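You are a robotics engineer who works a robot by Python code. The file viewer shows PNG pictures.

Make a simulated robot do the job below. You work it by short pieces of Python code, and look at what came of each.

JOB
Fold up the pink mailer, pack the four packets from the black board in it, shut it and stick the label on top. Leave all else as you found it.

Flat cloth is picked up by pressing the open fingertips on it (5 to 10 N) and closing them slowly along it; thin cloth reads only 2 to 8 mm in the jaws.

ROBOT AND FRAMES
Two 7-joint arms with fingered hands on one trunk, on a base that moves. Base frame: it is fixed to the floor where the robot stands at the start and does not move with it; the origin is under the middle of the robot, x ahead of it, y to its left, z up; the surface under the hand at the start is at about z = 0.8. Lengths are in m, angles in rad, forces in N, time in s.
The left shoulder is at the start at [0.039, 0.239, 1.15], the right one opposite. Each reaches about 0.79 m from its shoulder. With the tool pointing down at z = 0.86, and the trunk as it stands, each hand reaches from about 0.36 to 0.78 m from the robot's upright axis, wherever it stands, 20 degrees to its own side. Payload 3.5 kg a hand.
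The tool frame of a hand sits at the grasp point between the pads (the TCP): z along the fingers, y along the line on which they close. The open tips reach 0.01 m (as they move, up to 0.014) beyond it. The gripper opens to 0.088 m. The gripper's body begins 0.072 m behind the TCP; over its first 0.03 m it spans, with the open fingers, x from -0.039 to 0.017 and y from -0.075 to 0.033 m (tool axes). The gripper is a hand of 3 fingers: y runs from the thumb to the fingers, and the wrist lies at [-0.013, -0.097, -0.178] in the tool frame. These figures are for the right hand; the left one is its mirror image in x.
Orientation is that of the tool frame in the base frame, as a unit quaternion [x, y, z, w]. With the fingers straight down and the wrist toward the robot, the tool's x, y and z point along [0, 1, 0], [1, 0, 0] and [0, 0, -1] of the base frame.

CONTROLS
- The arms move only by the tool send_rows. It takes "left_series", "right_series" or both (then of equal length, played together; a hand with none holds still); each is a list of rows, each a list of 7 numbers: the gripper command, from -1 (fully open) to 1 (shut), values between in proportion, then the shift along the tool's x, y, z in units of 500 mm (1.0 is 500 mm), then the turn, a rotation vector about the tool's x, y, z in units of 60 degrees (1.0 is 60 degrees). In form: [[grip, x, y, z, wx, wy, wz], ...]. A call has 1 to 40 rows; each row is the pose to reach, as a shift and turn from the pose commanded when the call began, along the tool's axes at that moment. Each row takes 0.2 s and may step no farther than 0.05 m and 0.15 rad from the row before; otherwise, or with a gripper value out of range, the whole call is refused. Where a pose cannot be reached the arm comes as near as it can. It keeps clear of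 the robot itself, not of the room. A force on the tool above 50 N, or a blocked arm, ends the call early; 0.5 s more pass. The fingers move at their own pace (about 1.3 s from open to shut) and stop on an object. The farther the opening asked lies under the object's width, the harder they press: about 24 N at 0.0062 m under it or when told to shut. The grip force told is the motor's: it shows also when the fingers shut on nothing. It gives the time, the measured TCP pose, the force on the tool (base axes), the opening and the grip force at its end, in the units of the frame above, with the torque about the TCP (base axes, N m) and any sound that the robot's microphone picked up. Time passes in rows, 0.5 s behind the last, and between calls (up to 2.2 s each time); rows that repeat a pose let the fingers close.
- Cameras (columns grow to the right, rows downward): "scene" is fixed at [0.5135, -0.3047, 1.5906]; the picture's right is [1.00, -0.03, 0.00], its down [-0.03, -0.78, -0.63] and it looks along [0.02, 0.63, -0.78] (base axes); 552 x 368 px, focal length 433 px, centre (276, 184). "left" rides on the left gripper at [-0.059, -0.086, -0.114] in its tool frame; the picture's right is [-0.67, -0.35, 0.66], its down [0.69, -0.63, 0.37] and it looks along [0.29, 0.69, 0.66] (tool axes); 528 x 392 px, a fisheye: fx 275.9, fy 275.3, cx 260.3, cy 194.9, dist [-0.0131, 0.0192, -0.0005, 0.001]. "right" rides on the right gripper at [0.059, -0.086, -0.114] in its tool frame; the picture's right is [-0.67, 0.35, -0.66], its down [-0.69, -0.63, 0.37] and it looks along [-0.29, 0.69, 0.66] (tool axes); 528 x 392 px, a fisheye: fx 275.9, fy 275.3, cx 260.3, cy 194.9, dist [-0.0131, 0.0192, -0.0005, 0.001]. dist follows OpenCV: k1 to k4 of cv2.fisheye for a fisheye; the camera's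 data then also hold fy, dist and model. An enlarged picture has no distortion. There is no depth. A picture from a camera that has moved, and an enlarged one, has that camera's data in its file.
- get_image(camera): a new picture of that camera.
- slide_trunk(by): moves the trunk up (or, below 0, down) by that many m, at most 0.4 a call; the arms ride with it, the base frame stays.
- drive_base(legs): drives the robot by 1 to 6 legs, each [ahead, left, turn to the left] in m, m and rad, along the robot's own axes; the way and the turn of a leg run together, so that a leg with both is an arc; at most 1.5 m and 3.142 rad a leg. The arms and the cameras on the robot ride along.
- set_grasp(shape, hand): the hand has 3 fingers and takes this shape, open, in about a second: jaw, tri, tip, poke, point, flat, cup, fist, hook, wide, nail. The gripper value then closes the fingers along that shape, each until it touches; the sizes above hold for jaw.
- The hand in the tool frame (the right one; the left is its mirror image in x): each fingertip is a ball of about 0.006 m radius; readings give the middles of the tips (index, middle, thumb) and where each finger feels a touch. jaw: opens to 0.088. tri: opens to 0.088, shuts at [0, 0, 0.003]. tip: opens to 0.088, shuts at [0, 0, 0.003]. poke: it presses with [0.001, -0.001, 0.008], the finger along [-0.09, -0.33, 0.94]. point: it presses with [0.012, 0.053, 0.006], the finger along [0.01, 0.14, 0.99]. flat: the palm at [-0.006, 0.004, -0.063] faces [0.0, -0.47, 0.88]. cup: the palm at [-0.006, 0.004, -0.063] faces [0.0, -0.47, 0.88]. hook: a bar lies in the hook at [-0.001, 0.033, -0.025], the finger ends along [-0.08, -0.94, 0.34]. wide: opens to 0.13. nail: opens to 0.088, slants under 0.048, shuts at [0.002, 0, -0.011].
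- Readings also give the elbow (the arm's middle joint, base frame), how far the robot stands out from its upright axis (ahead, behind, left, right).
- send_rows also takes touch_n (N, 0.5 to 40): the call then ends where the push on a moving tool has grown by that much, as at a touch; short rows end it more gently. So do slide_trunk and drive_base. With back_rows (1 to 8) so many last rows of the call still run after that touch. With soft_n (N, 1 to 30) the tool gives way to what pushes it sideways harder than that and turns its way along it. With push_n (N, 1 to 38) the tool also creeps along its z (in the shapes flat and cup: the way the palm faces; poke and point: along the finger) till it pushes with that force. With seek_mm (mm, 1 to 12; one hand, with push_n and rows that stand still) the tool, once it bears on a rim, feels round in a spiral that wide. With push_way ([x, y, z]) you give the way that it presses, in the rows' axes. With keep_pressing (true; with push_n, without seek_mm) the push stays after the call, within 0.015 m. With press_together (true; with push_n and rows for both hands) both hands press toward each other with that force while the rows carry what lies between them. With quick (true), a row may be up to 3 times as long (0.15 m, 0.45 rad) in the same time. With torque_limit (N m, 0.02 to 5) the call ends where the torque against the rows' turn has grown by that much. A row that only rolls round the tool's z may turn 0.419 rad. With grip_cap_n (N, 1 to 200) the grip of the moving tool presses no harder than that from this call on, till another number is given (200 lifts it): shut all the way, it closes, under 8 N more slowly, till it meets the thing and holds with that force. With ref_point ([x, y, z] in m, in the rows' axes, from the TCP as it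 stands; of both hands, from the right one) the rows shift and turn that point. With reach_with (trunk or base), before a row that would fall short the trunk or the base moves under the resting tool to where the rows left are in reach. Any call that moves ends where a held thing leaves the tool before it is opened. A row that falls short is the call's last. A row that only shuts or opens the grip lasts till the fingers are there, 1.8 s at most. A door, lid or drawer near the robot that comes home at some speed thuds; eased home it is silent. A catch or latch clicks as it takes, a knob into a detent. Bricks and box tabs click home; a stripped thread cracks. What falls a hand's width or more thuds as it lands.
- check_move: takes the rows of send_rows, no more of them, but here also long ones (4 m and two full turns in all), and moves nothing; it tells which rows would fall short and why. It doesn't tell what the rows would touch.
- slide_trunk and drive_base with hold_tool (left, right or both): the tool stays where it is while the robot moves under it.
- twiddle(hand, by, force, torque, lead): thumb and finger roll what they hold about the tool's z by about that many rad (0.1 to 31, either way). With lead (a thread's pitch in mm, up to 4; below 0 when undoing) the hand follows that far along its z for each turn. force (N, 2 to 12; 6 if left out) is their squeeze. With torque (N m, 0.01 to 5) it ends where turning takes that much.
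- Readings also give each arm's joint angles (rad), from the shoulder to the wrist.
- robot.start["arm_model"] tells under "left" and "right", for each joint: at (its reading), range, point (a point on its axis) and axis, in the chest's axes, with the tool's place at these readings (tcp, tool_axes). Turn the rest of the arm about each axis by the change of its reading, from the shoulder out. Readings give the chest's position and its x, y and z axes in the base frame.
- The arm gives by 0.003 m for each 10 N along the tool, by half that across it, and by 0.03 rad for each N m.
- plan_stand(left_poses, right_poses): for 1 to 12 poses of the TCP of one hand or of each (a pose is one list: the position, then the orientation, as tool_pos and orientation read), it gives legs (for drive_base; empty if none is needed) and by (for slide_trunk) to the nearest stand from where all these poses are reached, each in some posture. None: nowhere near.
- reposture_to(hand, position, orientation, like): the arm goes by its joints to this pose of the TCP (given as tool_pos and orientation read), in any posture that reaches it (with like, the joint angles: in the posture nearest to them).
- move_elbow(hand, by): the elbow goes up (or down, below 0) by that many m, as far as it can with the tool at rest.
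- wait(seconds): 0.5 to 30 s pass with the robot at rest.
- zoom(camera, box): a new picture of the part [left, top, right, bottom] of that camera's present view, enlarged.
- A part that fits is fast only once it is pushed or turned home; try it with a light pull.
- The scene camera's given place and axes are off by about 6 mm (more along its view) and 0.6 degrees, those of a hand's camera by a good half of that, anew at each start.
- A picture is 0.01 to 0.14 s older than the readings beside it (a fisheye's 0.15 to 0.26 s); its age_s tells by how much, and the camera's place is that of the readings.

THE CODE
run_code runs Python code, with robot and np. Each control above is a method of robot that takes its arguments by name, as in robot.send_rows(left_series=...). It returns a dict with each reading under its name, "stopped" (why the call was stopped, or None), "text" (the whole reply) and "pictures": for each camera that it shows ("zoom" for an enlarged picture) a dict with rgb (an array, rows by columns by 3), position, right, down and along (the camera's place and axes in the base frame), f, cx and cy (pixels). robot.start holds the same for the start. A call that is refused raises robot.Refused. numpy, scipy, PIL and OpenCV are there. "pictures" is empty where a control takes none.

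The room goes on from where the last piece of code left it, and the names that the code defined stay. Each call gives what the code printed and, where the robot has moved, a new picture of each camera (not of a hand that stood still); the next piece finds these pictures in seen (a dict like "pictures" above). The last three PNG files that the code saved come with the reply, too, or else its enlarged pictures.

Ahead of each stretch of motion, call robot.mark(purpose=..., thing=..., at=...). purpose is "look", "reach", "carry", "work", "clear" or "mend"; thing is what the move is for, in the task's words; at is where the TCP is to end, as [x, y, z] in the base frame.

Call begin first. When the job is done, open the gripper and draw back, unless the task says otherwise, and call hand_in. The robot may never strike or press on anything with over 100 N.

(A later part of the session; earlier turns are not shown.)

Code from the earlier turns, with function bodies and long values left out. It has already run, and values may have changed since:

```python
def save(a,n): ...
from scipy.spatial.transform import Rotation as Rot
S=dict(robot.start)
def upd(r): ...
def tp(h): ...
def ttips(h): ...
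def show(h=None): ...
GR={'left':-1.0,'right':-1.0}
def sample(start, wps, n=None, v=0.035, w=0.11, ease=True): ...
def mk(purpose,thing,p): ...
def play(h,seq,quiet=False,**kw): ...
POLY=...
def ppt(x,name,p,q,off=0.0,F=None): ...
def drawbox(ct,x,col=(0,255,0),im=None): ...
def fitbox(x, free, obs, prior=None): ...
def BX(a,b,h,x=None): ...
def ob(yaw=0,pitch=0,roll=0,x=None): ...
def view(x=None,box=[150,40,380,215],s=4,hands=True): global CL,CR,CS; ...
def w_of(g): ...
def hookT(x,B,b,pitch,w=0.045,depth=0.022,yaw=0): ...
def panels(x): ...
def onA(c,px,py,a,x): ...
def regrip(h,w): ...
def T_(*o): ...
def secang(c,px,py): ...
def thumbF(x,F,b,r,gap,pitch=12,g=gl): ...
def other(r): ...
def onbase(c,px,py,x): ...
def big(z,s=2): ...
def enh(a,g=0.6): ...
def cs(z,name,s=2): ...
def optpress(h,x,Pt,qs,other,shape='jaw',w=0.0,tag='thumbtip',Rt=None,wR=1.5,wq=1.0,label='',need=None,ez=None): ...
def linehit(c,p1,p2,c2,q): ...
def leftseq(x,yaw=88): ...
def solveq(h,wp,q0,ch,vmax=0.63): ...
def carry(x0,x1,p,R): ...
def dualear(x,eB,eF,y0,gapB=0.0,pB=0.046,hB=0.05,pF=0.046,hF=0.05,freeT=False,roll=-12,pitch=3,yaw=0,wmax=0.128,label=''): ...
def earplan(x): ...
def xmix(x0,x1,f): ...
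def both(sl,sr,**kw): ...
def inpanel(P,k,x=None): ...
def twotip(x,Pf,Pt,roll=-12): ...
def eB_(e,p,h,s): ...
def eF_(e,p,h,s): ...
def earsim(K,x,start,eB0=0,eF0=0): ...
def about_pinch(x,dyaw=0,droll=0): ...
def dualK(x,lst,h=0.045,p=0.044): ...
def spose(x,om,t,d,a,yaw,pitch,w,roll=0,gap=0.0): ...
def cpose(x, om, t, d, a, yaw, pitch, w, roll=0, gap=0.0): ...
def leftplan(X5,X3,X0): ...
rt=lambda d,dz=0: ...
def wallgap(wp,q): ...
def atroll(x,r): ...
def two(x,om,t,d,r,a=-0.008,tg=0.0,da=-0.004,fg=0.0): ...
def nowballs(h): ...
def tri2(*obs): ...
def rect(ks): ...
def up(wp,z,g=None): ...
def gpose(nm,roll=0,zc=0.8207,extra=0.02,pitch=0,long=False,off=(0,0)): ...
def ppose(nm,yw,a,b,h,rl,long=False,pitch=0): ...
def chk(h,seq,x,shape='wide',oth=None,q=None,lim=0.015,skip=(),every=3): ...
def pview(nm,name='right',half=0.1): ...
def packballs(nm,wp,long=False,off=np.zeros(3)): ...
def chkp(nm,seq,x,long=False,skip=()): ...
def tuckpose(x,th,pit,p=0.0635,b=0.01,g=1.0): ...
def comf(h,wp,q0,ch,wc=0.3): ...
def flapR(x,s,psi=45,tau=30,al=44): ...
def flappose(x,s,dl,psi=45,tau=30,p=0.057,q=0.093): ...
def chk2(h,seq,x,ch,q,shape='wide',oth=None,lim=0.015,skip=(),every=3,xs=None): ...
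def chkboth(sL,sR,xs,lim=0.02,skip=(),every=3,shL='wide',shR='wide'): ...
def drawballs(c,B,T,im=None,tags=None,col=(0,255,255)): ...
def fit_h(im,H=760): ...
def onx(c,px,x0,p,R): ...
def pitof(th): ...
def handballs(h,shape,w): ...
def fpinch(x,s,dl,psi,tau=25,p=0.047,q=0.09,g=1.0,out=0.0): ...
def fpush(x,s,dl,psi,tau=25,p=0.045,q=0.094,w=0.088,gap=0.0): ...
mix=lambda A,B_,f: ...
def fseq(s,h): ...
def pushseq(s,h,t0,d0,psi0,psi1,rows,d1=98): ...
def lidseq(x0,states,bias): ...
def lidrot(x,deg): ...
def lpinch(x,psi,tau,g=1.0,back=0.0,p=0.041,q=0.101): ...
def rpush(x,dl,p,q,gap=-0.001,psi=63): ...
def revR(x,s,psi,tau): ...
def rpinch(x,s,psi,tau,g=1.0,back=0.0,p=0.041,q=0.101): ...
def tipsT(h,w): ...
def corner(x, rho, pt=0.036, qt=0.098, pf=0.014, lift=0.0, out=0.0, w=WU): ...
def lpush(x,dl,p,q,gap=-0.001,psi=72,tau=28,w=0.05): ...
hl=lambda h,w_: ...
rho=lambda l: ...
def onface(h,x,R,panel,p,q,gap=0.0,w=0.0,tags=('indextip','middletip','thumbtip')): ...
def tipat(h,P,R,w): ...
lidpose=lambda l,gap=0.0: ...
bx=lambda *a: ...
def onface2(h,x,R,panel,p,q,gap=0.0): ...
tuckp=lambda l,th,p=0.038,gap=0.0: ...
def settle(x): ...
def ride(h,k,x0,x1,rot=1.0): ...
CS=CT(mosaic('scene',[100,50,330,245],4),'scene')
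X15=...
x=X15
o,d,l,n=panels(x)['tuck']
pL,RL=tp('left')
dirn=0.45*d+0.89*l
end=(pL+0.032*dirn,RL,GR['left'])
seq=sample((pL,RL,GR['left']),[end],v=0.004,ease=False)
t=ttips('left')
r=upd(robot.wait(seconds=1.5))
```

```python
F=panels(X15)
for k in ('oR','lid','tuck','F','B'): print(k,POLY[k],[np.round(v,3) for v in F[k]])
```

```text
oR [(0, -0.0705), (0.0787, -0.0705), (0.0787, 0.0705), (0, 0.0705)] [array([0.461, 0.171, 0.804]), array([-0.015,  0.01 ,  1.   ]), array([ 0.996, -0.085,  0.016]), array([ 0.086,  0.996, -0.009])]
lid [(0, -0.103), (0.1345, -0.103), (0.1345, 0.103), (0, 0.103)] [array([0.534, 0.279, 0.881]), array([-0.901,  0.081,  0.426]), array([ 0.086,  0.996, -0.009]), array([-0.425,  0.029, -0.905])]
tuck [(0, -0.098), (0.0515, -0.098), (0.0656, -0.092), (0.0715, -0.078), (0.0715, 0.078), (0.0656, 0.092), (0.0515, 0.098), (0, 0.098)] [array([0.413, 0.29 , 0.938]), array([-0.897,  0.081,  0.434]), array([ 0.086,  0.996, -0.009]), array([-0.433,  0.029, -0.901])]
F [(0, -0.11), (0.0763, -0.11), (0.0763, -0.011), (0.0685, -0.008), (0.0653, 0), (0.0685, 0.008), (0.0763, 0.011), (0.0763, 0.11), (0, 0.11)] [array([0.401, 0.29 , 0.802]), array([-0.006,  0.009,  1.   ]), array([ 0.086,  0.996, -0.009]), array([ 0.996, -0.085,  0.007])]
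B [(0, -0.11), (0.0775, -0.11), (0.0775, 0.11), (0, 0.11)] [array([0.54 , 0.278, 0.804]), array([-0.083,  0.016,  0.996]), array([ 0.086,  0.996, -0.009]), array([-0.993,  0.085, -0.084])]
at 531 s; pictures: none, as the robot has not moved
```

```python
obs=[(CS,263,185,'lid',0.1345,0.103,-0.0015),(CS,281,491,'lid',0.1345,-0.103,-0.0015),(CS,274,618,'oR',0.080,-0.0705,-0.0015),(CS,528,242,'oL',0.080,0.0705,-0.0015),
(CR,15,140,'oR',0.080,-0.0705,-0.0015),(CR,298,441,'oR',0.080,0.0705,-0.0015),(CR,230,458,'oR',0.0,0.0705,-0.0015),(CR,307,408,'lid',0,-0.103,-0.0015),(CR,470,168,'lid',0,0.103,-0.0015)]
print(panels(X15)['oL'])
X16=fitbox(dict(X15,u=0.45,v=0.30),['u','v','yaw','lid','pitch','roll'],obs,prior={'pitch':(0,2),'roll':(0,2)})
save(drawbox(CS,X16),'a.png'); save(np.hstack([drawbox(CL,X16),drawbox(CR,X16)]),'b.png')
print([np.round(BX(a,b,0,X16),3) for a in(-0.073,0.073) for b in(-0.116,0.116)])
print(inpanel(ttips('left'),'tuck',X16),inpanel(ttips('right'),'B',X16))
```

```text
(array([0.4803, 0.3971, 0.8019]), array([-0.0149,  0.01  ,  0.9998]), array([ 0.9962, -0.0854,  0.0157]), array([-0.0856, -0.9963,  0.0087]))
{'u': 0.4469, 'v': 0.3098, 'z': 0.8029, 'yaw': -8.1, 'F': 90.5, 'pitch': 1.4, 'roll': 0.3, 'B': 93.9, 'lid': 57.5, 'eBR': 90, 'eFR': 90, 'oR': 90, 'tR': 180, 'tuck': -0.5, 't1R': 76, 'oL': 90, 'eBL': 90, 'eFL': 90, 'tL': 180, 't1L': 78, 'dL': 89, 'dR': 89} res mm [2.2 0.7 2.8 1.4 0.9 3.  0.3 0.9 0.2]
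[array([0.358, 0.205, 0.803]), array([0.391, 0.435, 0.803]), array([0.503, 0.185, 0.803]), array([0.536, 0.414, 0.803])]
[[ 0.0275  0.085  -0.0001]
 [ 0.0263  0.0883  0.0138]
 [ 0.0438  0.0678  0.0157]] [[ 0.0802 -0.0761 -0.0093]
 [ 0.0772 -0.068  -0.0241]
 [ 0.08   -0.073  -0.0165]]
at 531 s; pictures: a.png, b.png
```

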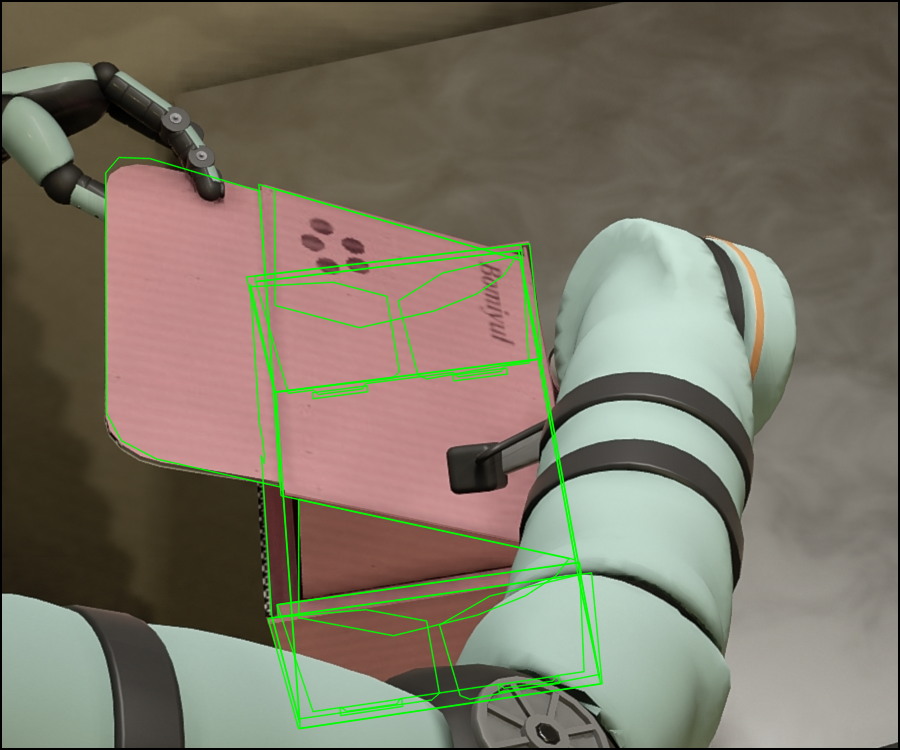

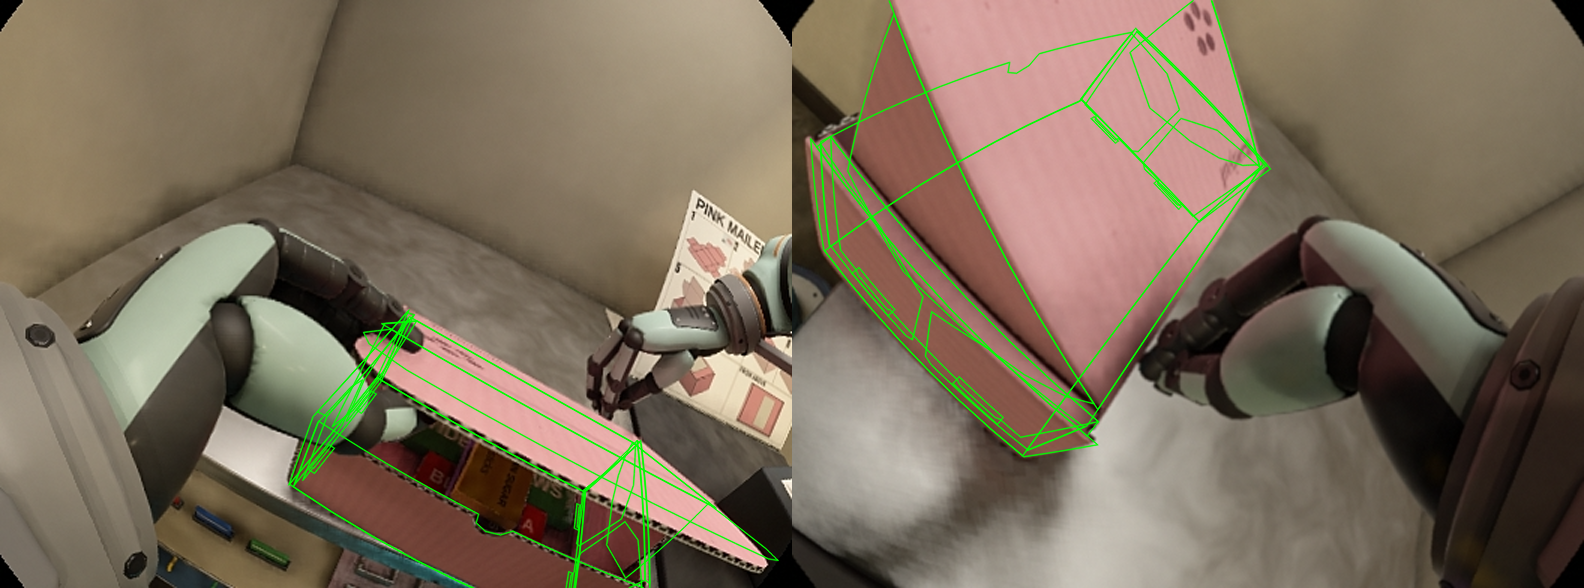

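```python
X16=dict(X16,pitch=0,roll=0,lid=57.5,tuck=2)
dv=np.array([0.042,-0.045,0])
X17=dict(X16,u=X16['u']+dv[0],v=X16['v']+dv[1])
pL,RL=tp('left'); pR,RR=tp('right'); gL=GR['left']
Rw=ob(88,0,4,X17)
hov=onface('right',dict(X17,lid=45),Rw,'lid',0.088,-0.015,gap=0.012); print(hov[0])
N=16
sR=sample((pR,RR,1.0),[(pR+np.array([0.006,0,0.05]),RR,1.0),(hov[0]+np.array([0.008,0,0]),Rw,1.0)],n=7); sR+= [sR[-1]]*(N-7)
sL=[(pL,RL,gL)]*3+sample((pL,RL,gL),[(pL+dv,RL,gL)],n=N-3)
xs=[dict(X16,u=X16['u']+(s[0]-pL)[0],v=X16['v']+(s[0]-pL)[1]) for s in sL]
chkboth(sL,sR,xs,lim=0.012,skip=('tuck',))
```

```text
[0.5018 0.2416 0.9558]
0 L 0.0 [-0.1  0.8 -0.5  1.9  0.4 -0.3  1.6] [-0.09  0.52  1.08] [] R 0.0 [ 0.8  0.5 -1.1  1.3  1.6 -0.9 -0.2] [(5, 'indextip', 'B'), (5, 'indextip', 'lid'), (9, 'index', 'lid')]
3 L 0.0 [-0.1  0.7 -0.5  1.9  0.4 -0.3  1.6] [-0.08  0.52  1.08] [] R 0.0 [ 0.9  0.6 -1.1  1.4  1.6 -1.  -0.1] []
6 L 0.0 [-0.1  0.7 -0.5  1.9  0.4 -0.3  1.6] [-0.08  0.51  1.07] [] R 0.0 [ 0.9  0.6 -1.1  1.5  1.5 -1.   0.2] []
9 L 0.0 [-0.   0.6 -0.5  1.9  0.4 -0.3  1.6] [-0.07  0.5   1.06] [] R 0.0 [ 0.9  0.6 -1.1  1.5  1.5 -1.   0.2] []
12 L 0.0 [-0.   0.6 -0.5  1.9  0.4 -0.4  1.6] [-0.06  0.49  1.05] [] R 0.0 [ 0.9  0.6 -1.1  1.5  1.5 -1.   0.2] []
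15 L 0.0 [-0.   0.6 -0.5  1.9  0.4 -0.4  1.6] [-0.05  0.48  1.04] [] R 0.0 [ 0.9  0.6 -1.1  1.5  1.5 -1.   0.2] []
at 531 s; pictures: none, as the robot has not moved
```

```python
mk('mend','push the pink mailer back onto the table',sL[-1][0])
r=both(sL,sR)
view(X17,box=[120,50,300,200],s=5)
```

```text
left p [0.4131 0.3531 0.9572] y [0.778 0.628 0.014] z [ 0.575 -0.702 -0.419] F [-1.2  1.6  3. ] w 0.014 gf 0.6 elb [-0.045  0.484  1.044] q [-0.01  0.55 -0.51  1.9   0.4  -0.41  1.57]
right p [0.5099 0.2411 0.954 ] y [ 0.171  0.985 -0.001] z [-0.071  0.011 -0.997] F [ 0.5 -0.8  0.4] w 0.0 gf 10.2 elb [ 0.422 -0.127  1.167] q [ 0.92  0.59 -1.07  1.48  1.47 -1.    0.16]
t 535.5 stopped None chest z 1.3071
[] [[-0.0023, 0.0143, 0.0035], [0.005, 0.023, -0.0033], [-0.0075, -0.0228, -0.0257]] [[0.0053, 0.0411, 0.0064], None, [-0.0004, -0.0437, 0.0046]]
at 539 s; pictures: scene, right, left, a.png, b.png
```

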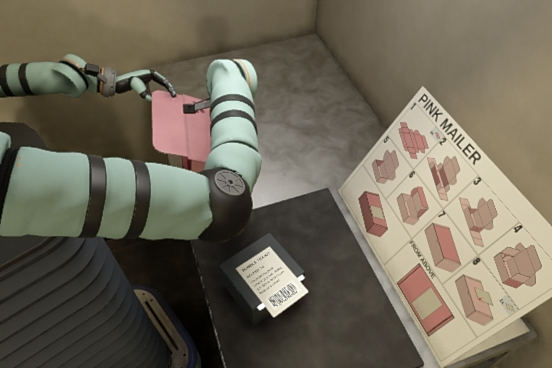

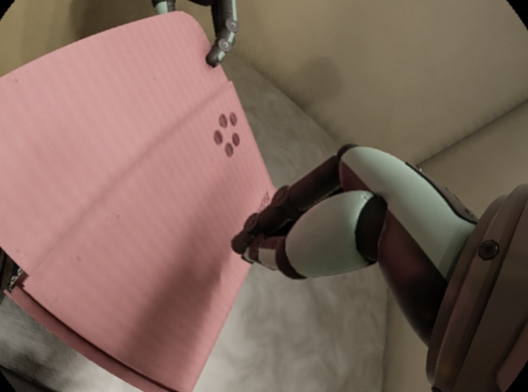

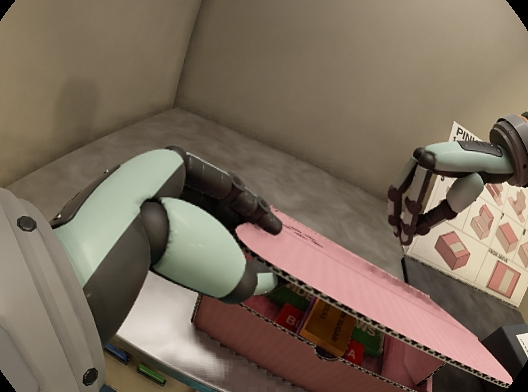

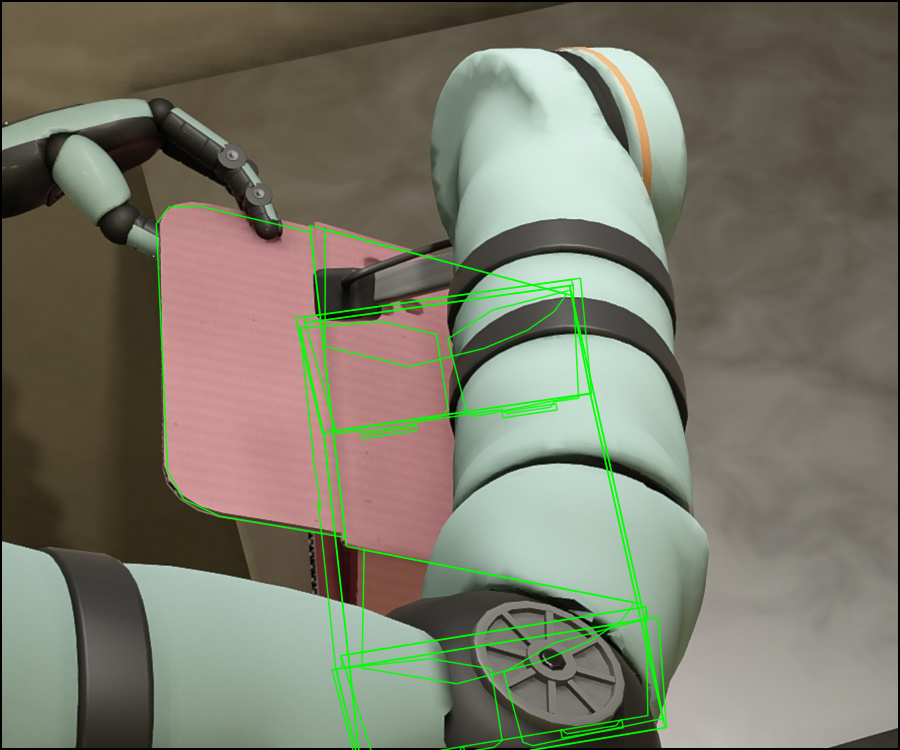

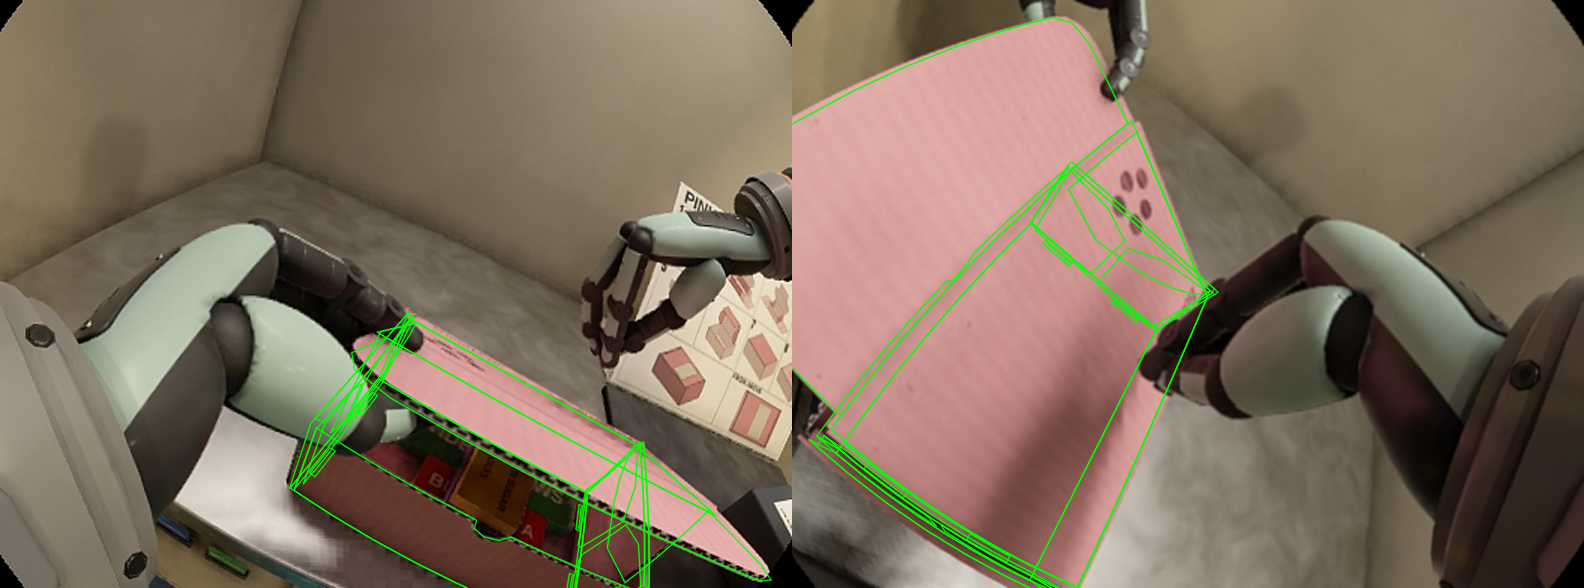

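```python
pL,RL=tp('left'); w0=w_of(GR['left'])*0.13/0.088; print(w0,GR['left'])
P0=pL+RL@tipsT('left',w0)[0]
ws=np.linspace(w0,0.072,8)[1:]
seq=[tipat('left',P0,RL,w) for w in ws]
chk('left',seq,X17,'wide',nowballs('right'),lim=0.01,skip=('tuck',))
mk('mend','free the fingers from the tuck',seq[-1][0])
r=play('left',seq); print(S['left_fingertips'],S['left_moment'])
view(X17,box=[120,50,300,200],s=5)
```

```text
0.014 0.7846153846153846
0 0.0 [-0.   0.5 -0.5  1.9  0.4 -0.4  1.6] [-0.05  0.48  1.04] []
3 0.0 [-0.1  0.5 -0.5  1.9  0.4 -0.4  1.6] [-0.06  0.47  1.04] []
6 0.0 [-0.1  0.5 -0.5  2.   0.3 -0.4  1.6] [-0.07  0.46  1.04] []
left p [0.3938 0.3333 0.9565] y [0.78  0.626 0.012] z [ 0.572 -0.703 -0.423] F [-1.9 -0.4  1.8] w 0.0825 gf 0.1 elb [-0.066  0.461  1.036] q [-0.08  0.51 -0.51  1.97  0.35 -0.44  1.55]
t 541.6 stopped None chest z 1.306
   touch [[-0.0011, 0.0482, 0.0021], [0.005, 0.054, -0.0062], None] []
[[-0.0054, 0.049, 0.0018], [0.0104, 0.0501, 0.0021], [0.0005, -0.0425, 0.0028]] [0.03, -0.01, -0.02]
at 545 s; pictures: scene, left, a.png, b.png
```

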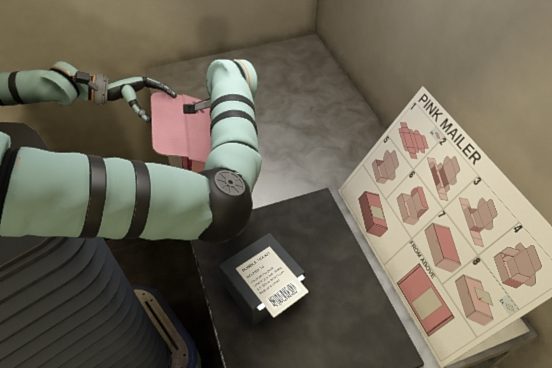

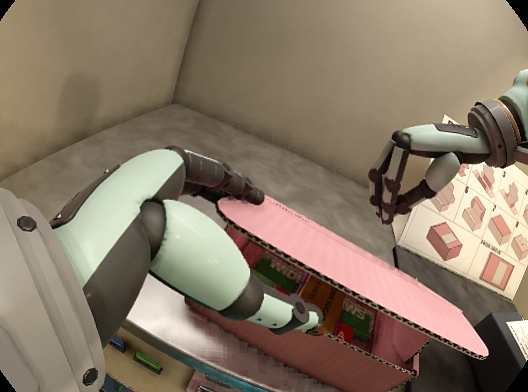

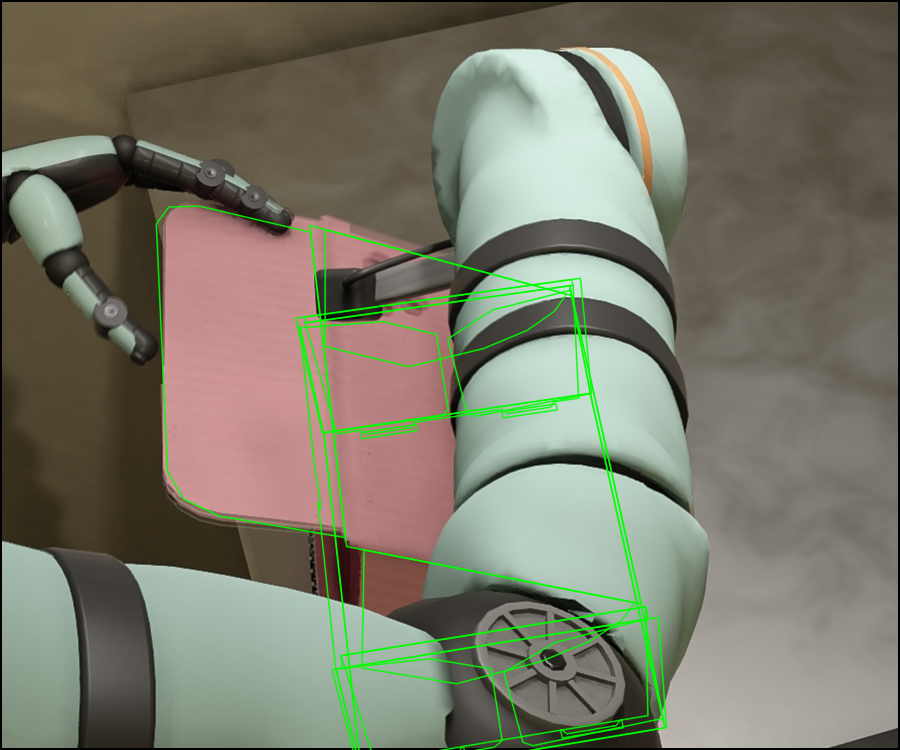

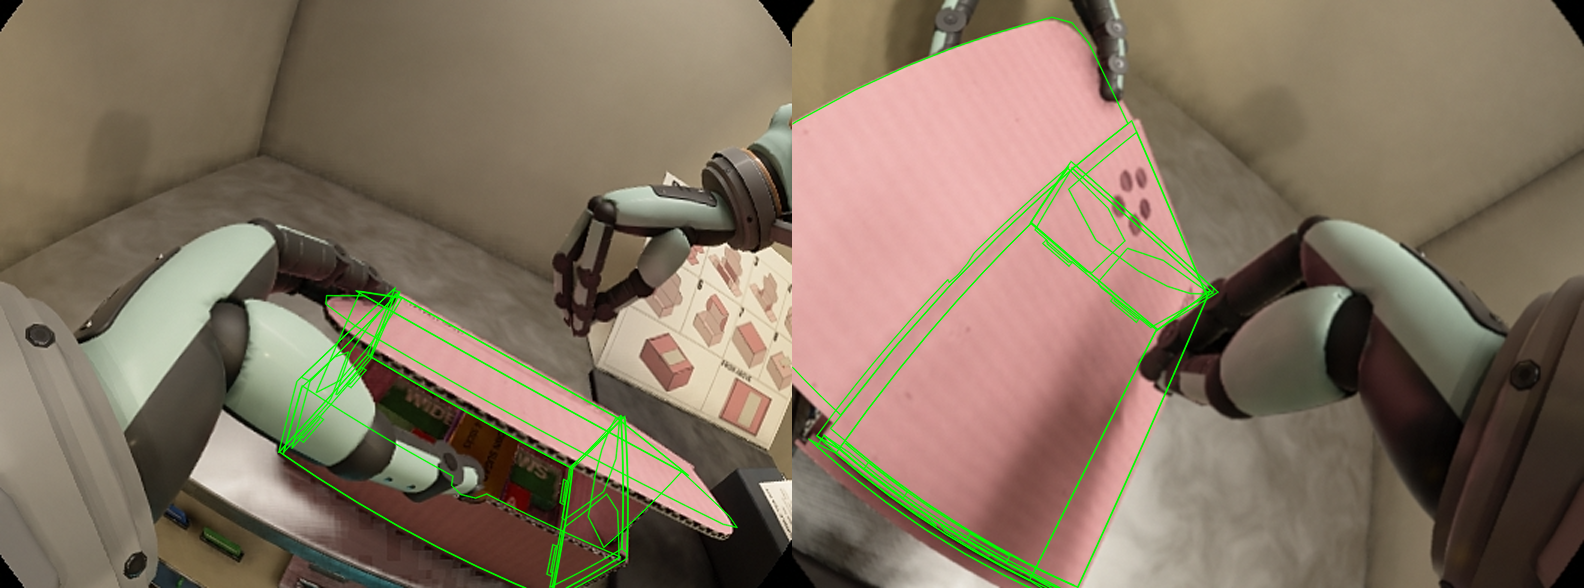

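```python
pL,RL=tp('left'); l=panels(X17)['tuck'][2]
end=(pL+0.022*l+np.array([0,0,0.003]),RL,GR['left'])
mk('mend','free the fingers from the tuck',end[0])
r=play('left',sample((pL,RL,GR['left']),[end],v=0.006,ease=False)); print(S['left_fingertips'],S['left_moment'])
view(X17,box=[120,50,300,200],s=5)
```

```text
left p [0.3963 0.355  0.9592] y [0.781 0.625 0.013] z [ 0.571 -0.704 -0.423] F [-0.1 -0.5 -0.2] w 0.0731 gf 0.1 elb [-0.068  0.483  1.049] q [-0.05  0.58 -0.5   1.95  0.4  -0.4   1.56]
t 547.1 stopped None chest z 1.306
   touch [[-0.0018, 0.0402, 0.0041], [0.0051, 0.0463, -0.0026], None] []
[[-0.0056, 0.0401, 0.0042], [0.009, 0.0421, 0.004], [0.0005, -0.0426, 0.0023]] [-0.02, -0.02, -0.04]
at 551 s; pictures: scene, left, a.png, b.png
```

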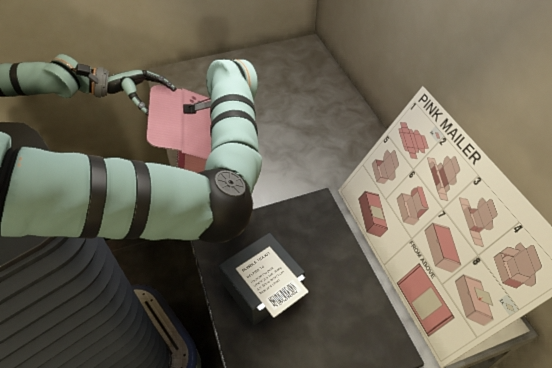

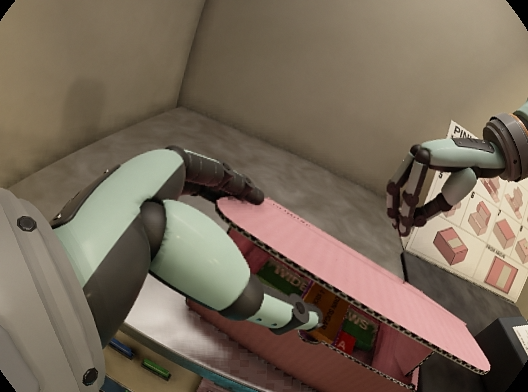

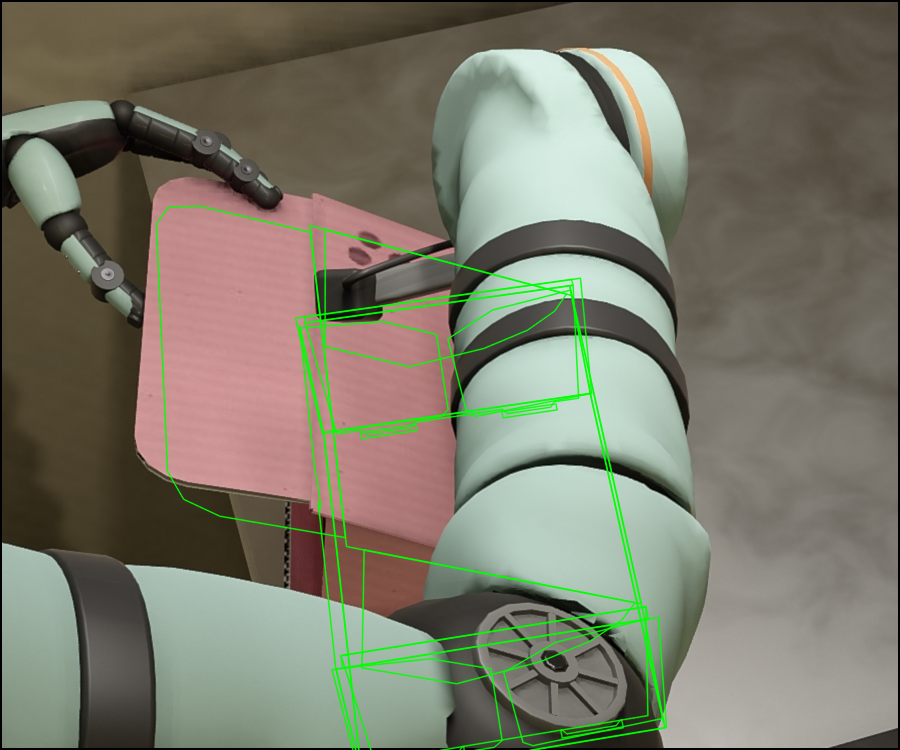

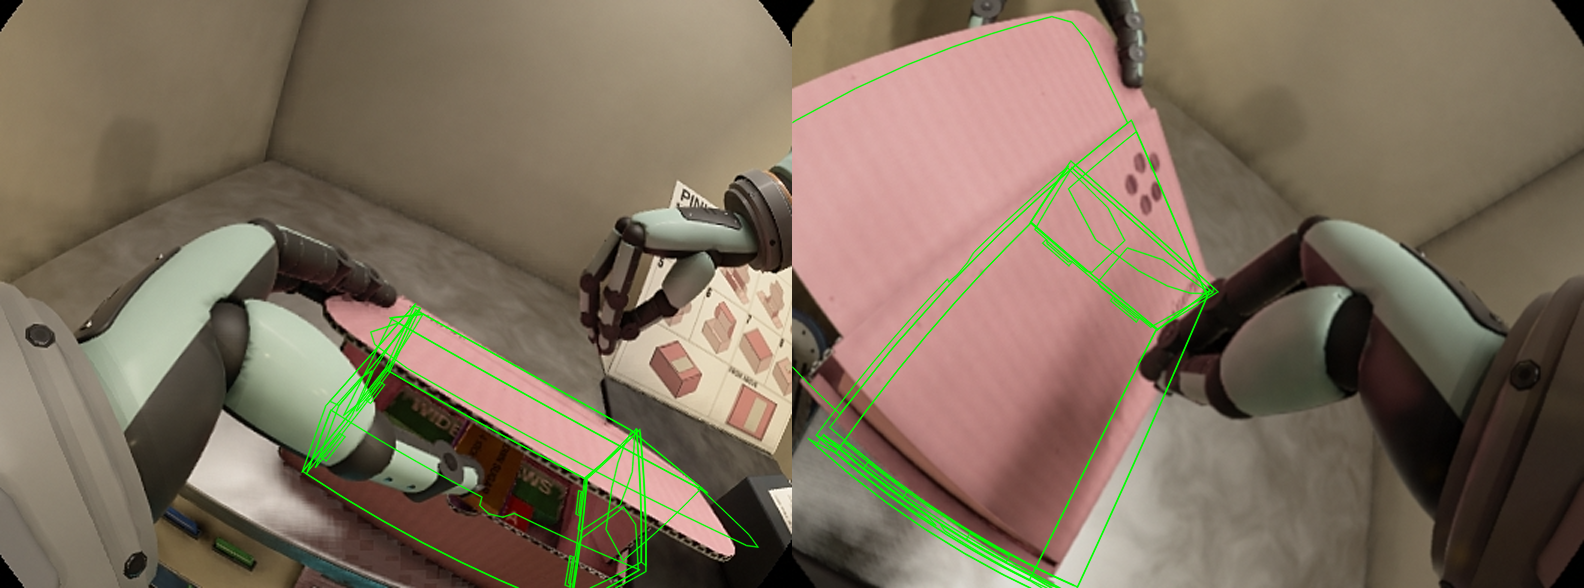

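```python
obs=[(CS,314,194,'lid',0.1345,0.103,-0.0015),(CS,311,512,'lid',0.1345,-0.103,-0.0015),(CR,362,109,'lid',0.1345,0.103,-0.0015),(CR,266,566,'lid',0,-0.103,-0.0015),(CR,40,341,'lid',0.1345,-0.103,-0.0015),(CS,136,435,'tuck',0.0715,-0.078,-0.0015)]
X18=fitbox(dict(X17,tuck=12),['u','v','yaw','lid','tuck'],obs)
save(drawbox(CS,X18),'a.png'); save(np.hstack([drawbox(CL,X18),drawbox(CR,X18)]),'b.png')
print([np.round(BX(a,b,0,X18),3) for a in(-0.073,0.073) for b in(-0.116,0.116)])
print(inpanel(ttips('left'),'tuck',X18))
pL,RL=tp('left')
print(np.round([(ppt(X18,'tuck',p,q)-pL)@RL for p,q in POLY['tuck'][3:]],4))
```

```text
{'u': 0.4834, 'v': 0.2775, 'z': 0.8029, 'yaw': -12.8, 'F': 90.5, 'pitch': 0, 'roll': 0, 'B': 93.9, 'lid': 55.3, 'eBR': 90, 'eFR': 90, 'oR': 90, 'tR': 180, 'tuck': 7.6, 't1R': 76, 'oL': 90, 'eBL': 90, 'eFL': 90, 'tL': 180, 't1L': 78, 'dL': 89, 'dR': 89} res mm [0.7 0.1 0.9 2.  2.7 0.5]
[array([0.387, 0.181, 0.803]), array([0.438, 0.407, 0.803]), array([0.529, 0.148, 0.803]), array([0.58 , 0.374, 0.803])]
[[ 0.0251  0.0837 -0.0044]
 [ 0.0233  0.0894  0.0091]
 [ 0.0732  0.0218  0.0225]]
[[-0.0483 -0.1139  0.0571]
 [-0.0057  0.0082 -0.0302]
 [-0.0015  0.0225 -0.0332]
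 [ 0.001   0.0351 -0.025 ]
 [ 0.004   0.0643  0.0173]]
at 551 s; pictures: a.png, b.png
```

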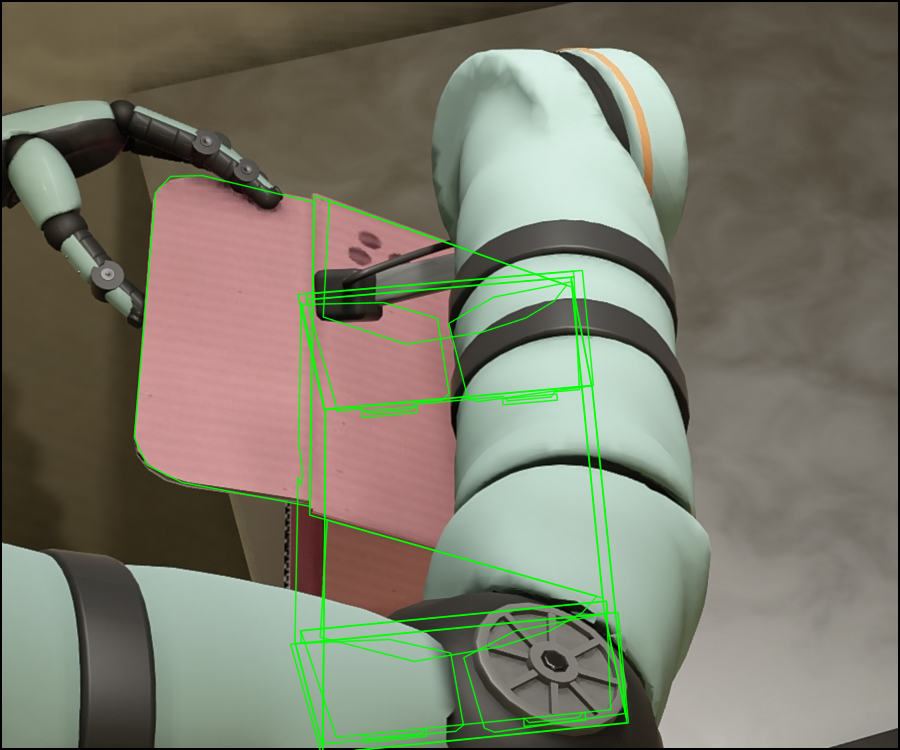

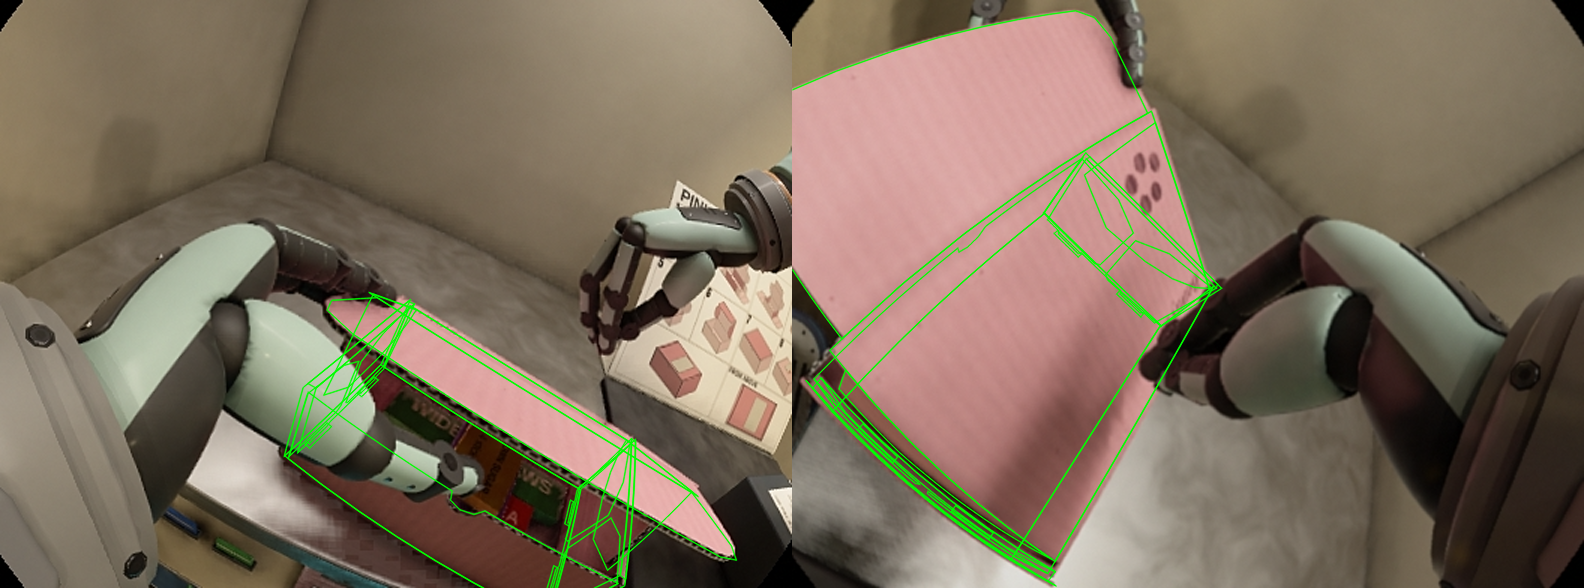

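```python
mk('mend','free the fingers from the tuck',tp('left')[0])
r=upd(robot.set_grasp(shape='tip',hand='left')); GR['left']=-1.0
show('left'); print(S['left_fingertips'],[l for l in r['text'].split('\n') if 'touch' in l],S['left_moment'])
view(X18,box=[120,50,300,200],s=5)
```

```text
left p [0.3962 0.3552 0.9594] y [0.779 0.626 0.013] z [ 0.572 -0.703 -0.421] F [ 0.1 -0.9  1.4] w 0.082 gf 0.2 elb [-0.065  0.485  1.046] q [-0.06  0.58 -0.5   1.95  0.4  -0.4   1.56]
t 552.3 stopped None chest z 1.3061
[[-0.0032, 0.0491, 0.0019], [0.0066, -0.0032, -0.0346], [0.0005, -0.0495, 0.0018]] ['left_touch: [[0.0005, 0.0464, 0.0031], [0.0038, 0.0298, -0.0249], -]'] [0.08, -0.06, -0.03]
at 556 s; pictures: scene, left, a.png, b.png
```

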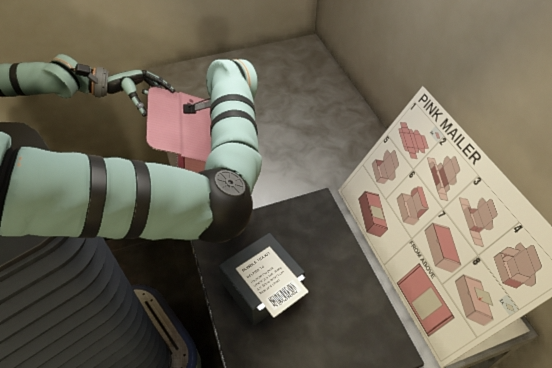

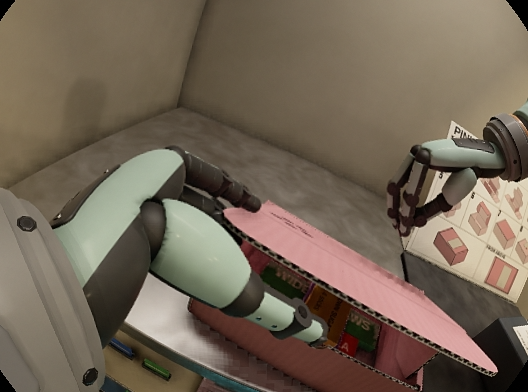

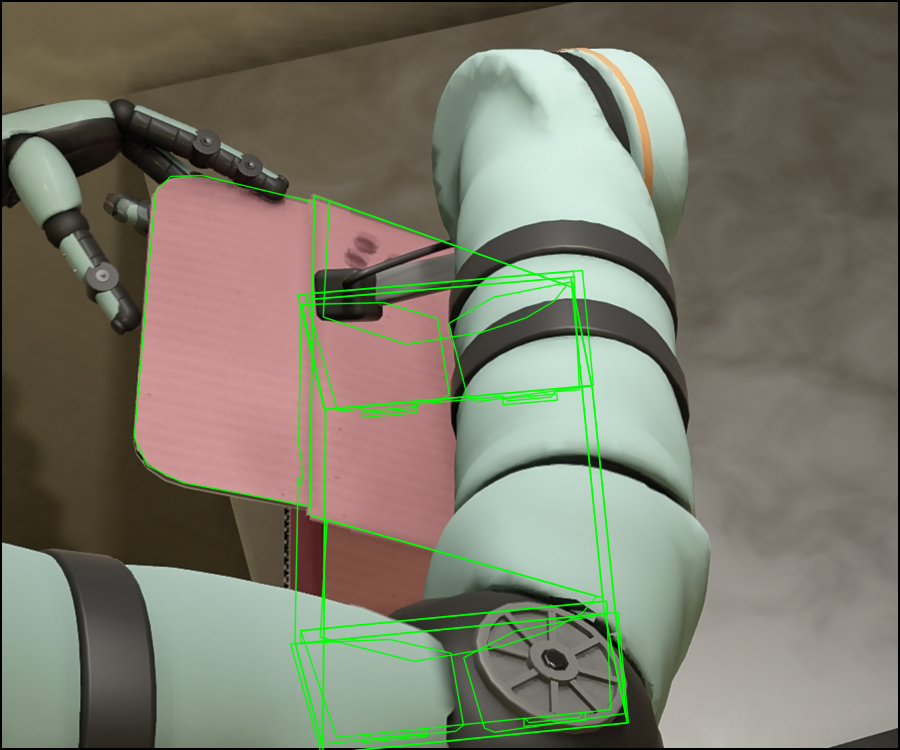

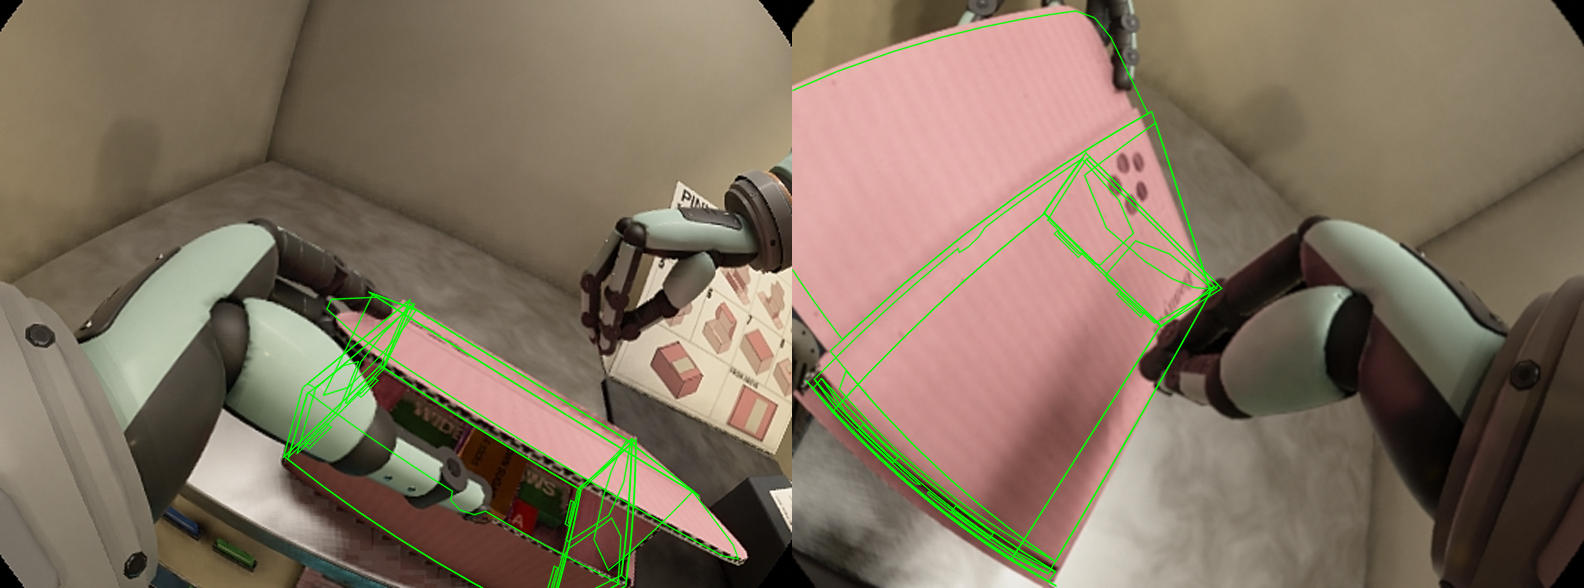

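```python
pL,RL=tp('left'); l=panels(X18)['tuck'][2]
it=np.array([-0.003,0.049,0.002]); P0=pL+RL@it
R1=Rot.from_rotvec(-l*np.radians(24)).as_matrix()@RL
R2=Rot.from_rotvec(-l*np.radians(4)).as_matrix()@R1
s1=[(P0-mix(RL,R1,f)@it,mix(RL,R1,f),-1.0) for f in (0.15,0.4,0.65,0.85,1.0)]
s2=sample(s1[-1],[(P0+0.024*l+np.array([0,0,0.006])-R2@it,R2,-1.0)],v=0.007,ease=False)
chk('left',s1+s2,dict(X18,tuck=30),'nail',nowballs('right'),lim=0.008,skip=('tuck',))
mk('mend','free the fingers from the tuck',s2[-1][0])
r=play('left',s1+s2); print(S['left_fingertips'],S['left_moment'])
view(X18,box=[120,50,300,200],s=5)
```

```text
0 0.0 [-0.1  0.6 -0.5  1.9  0.4 -0.3  1.5] [-0.07  0.48  1.04] []
3 0.0 [-0.1  0.5 -0.5  1.6  0.2  0.3  1.3] [-0.06  0.46  1.03] []
6 0.0 [-0.   0.5 -0.5  1.5  0.1  0.5  1.3] [-0.05  0.46  1.03] []
8 0.0 [ 0.   0.5 -0.6  1.5  0.1  0.6  1.3] [-0.04  0.47  1.03] []
left p [0.4068 0.3801 0.9499] y [0.703 0.643 0.303] z [ 0.684 -0.728 -0.041] F [0.1 0.2 0. ] w 0.0833 gf 0.1 elb [-0.043  0.47   1.037] q [-0.    0.51 -0.55  1.51  0.14  0.56  1.3 ]
t 558.8 stopped None chest z 1.3065
   touch None []
[[0.0002, 0.0489, 0.0015], [0.0077, -0.0022, -0.0394], [0.0005, -0.0495, 0.0018]] [0.02, 0.0, 0.01]
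at 563 s; pictures: scene, left, a.png, b.png
```

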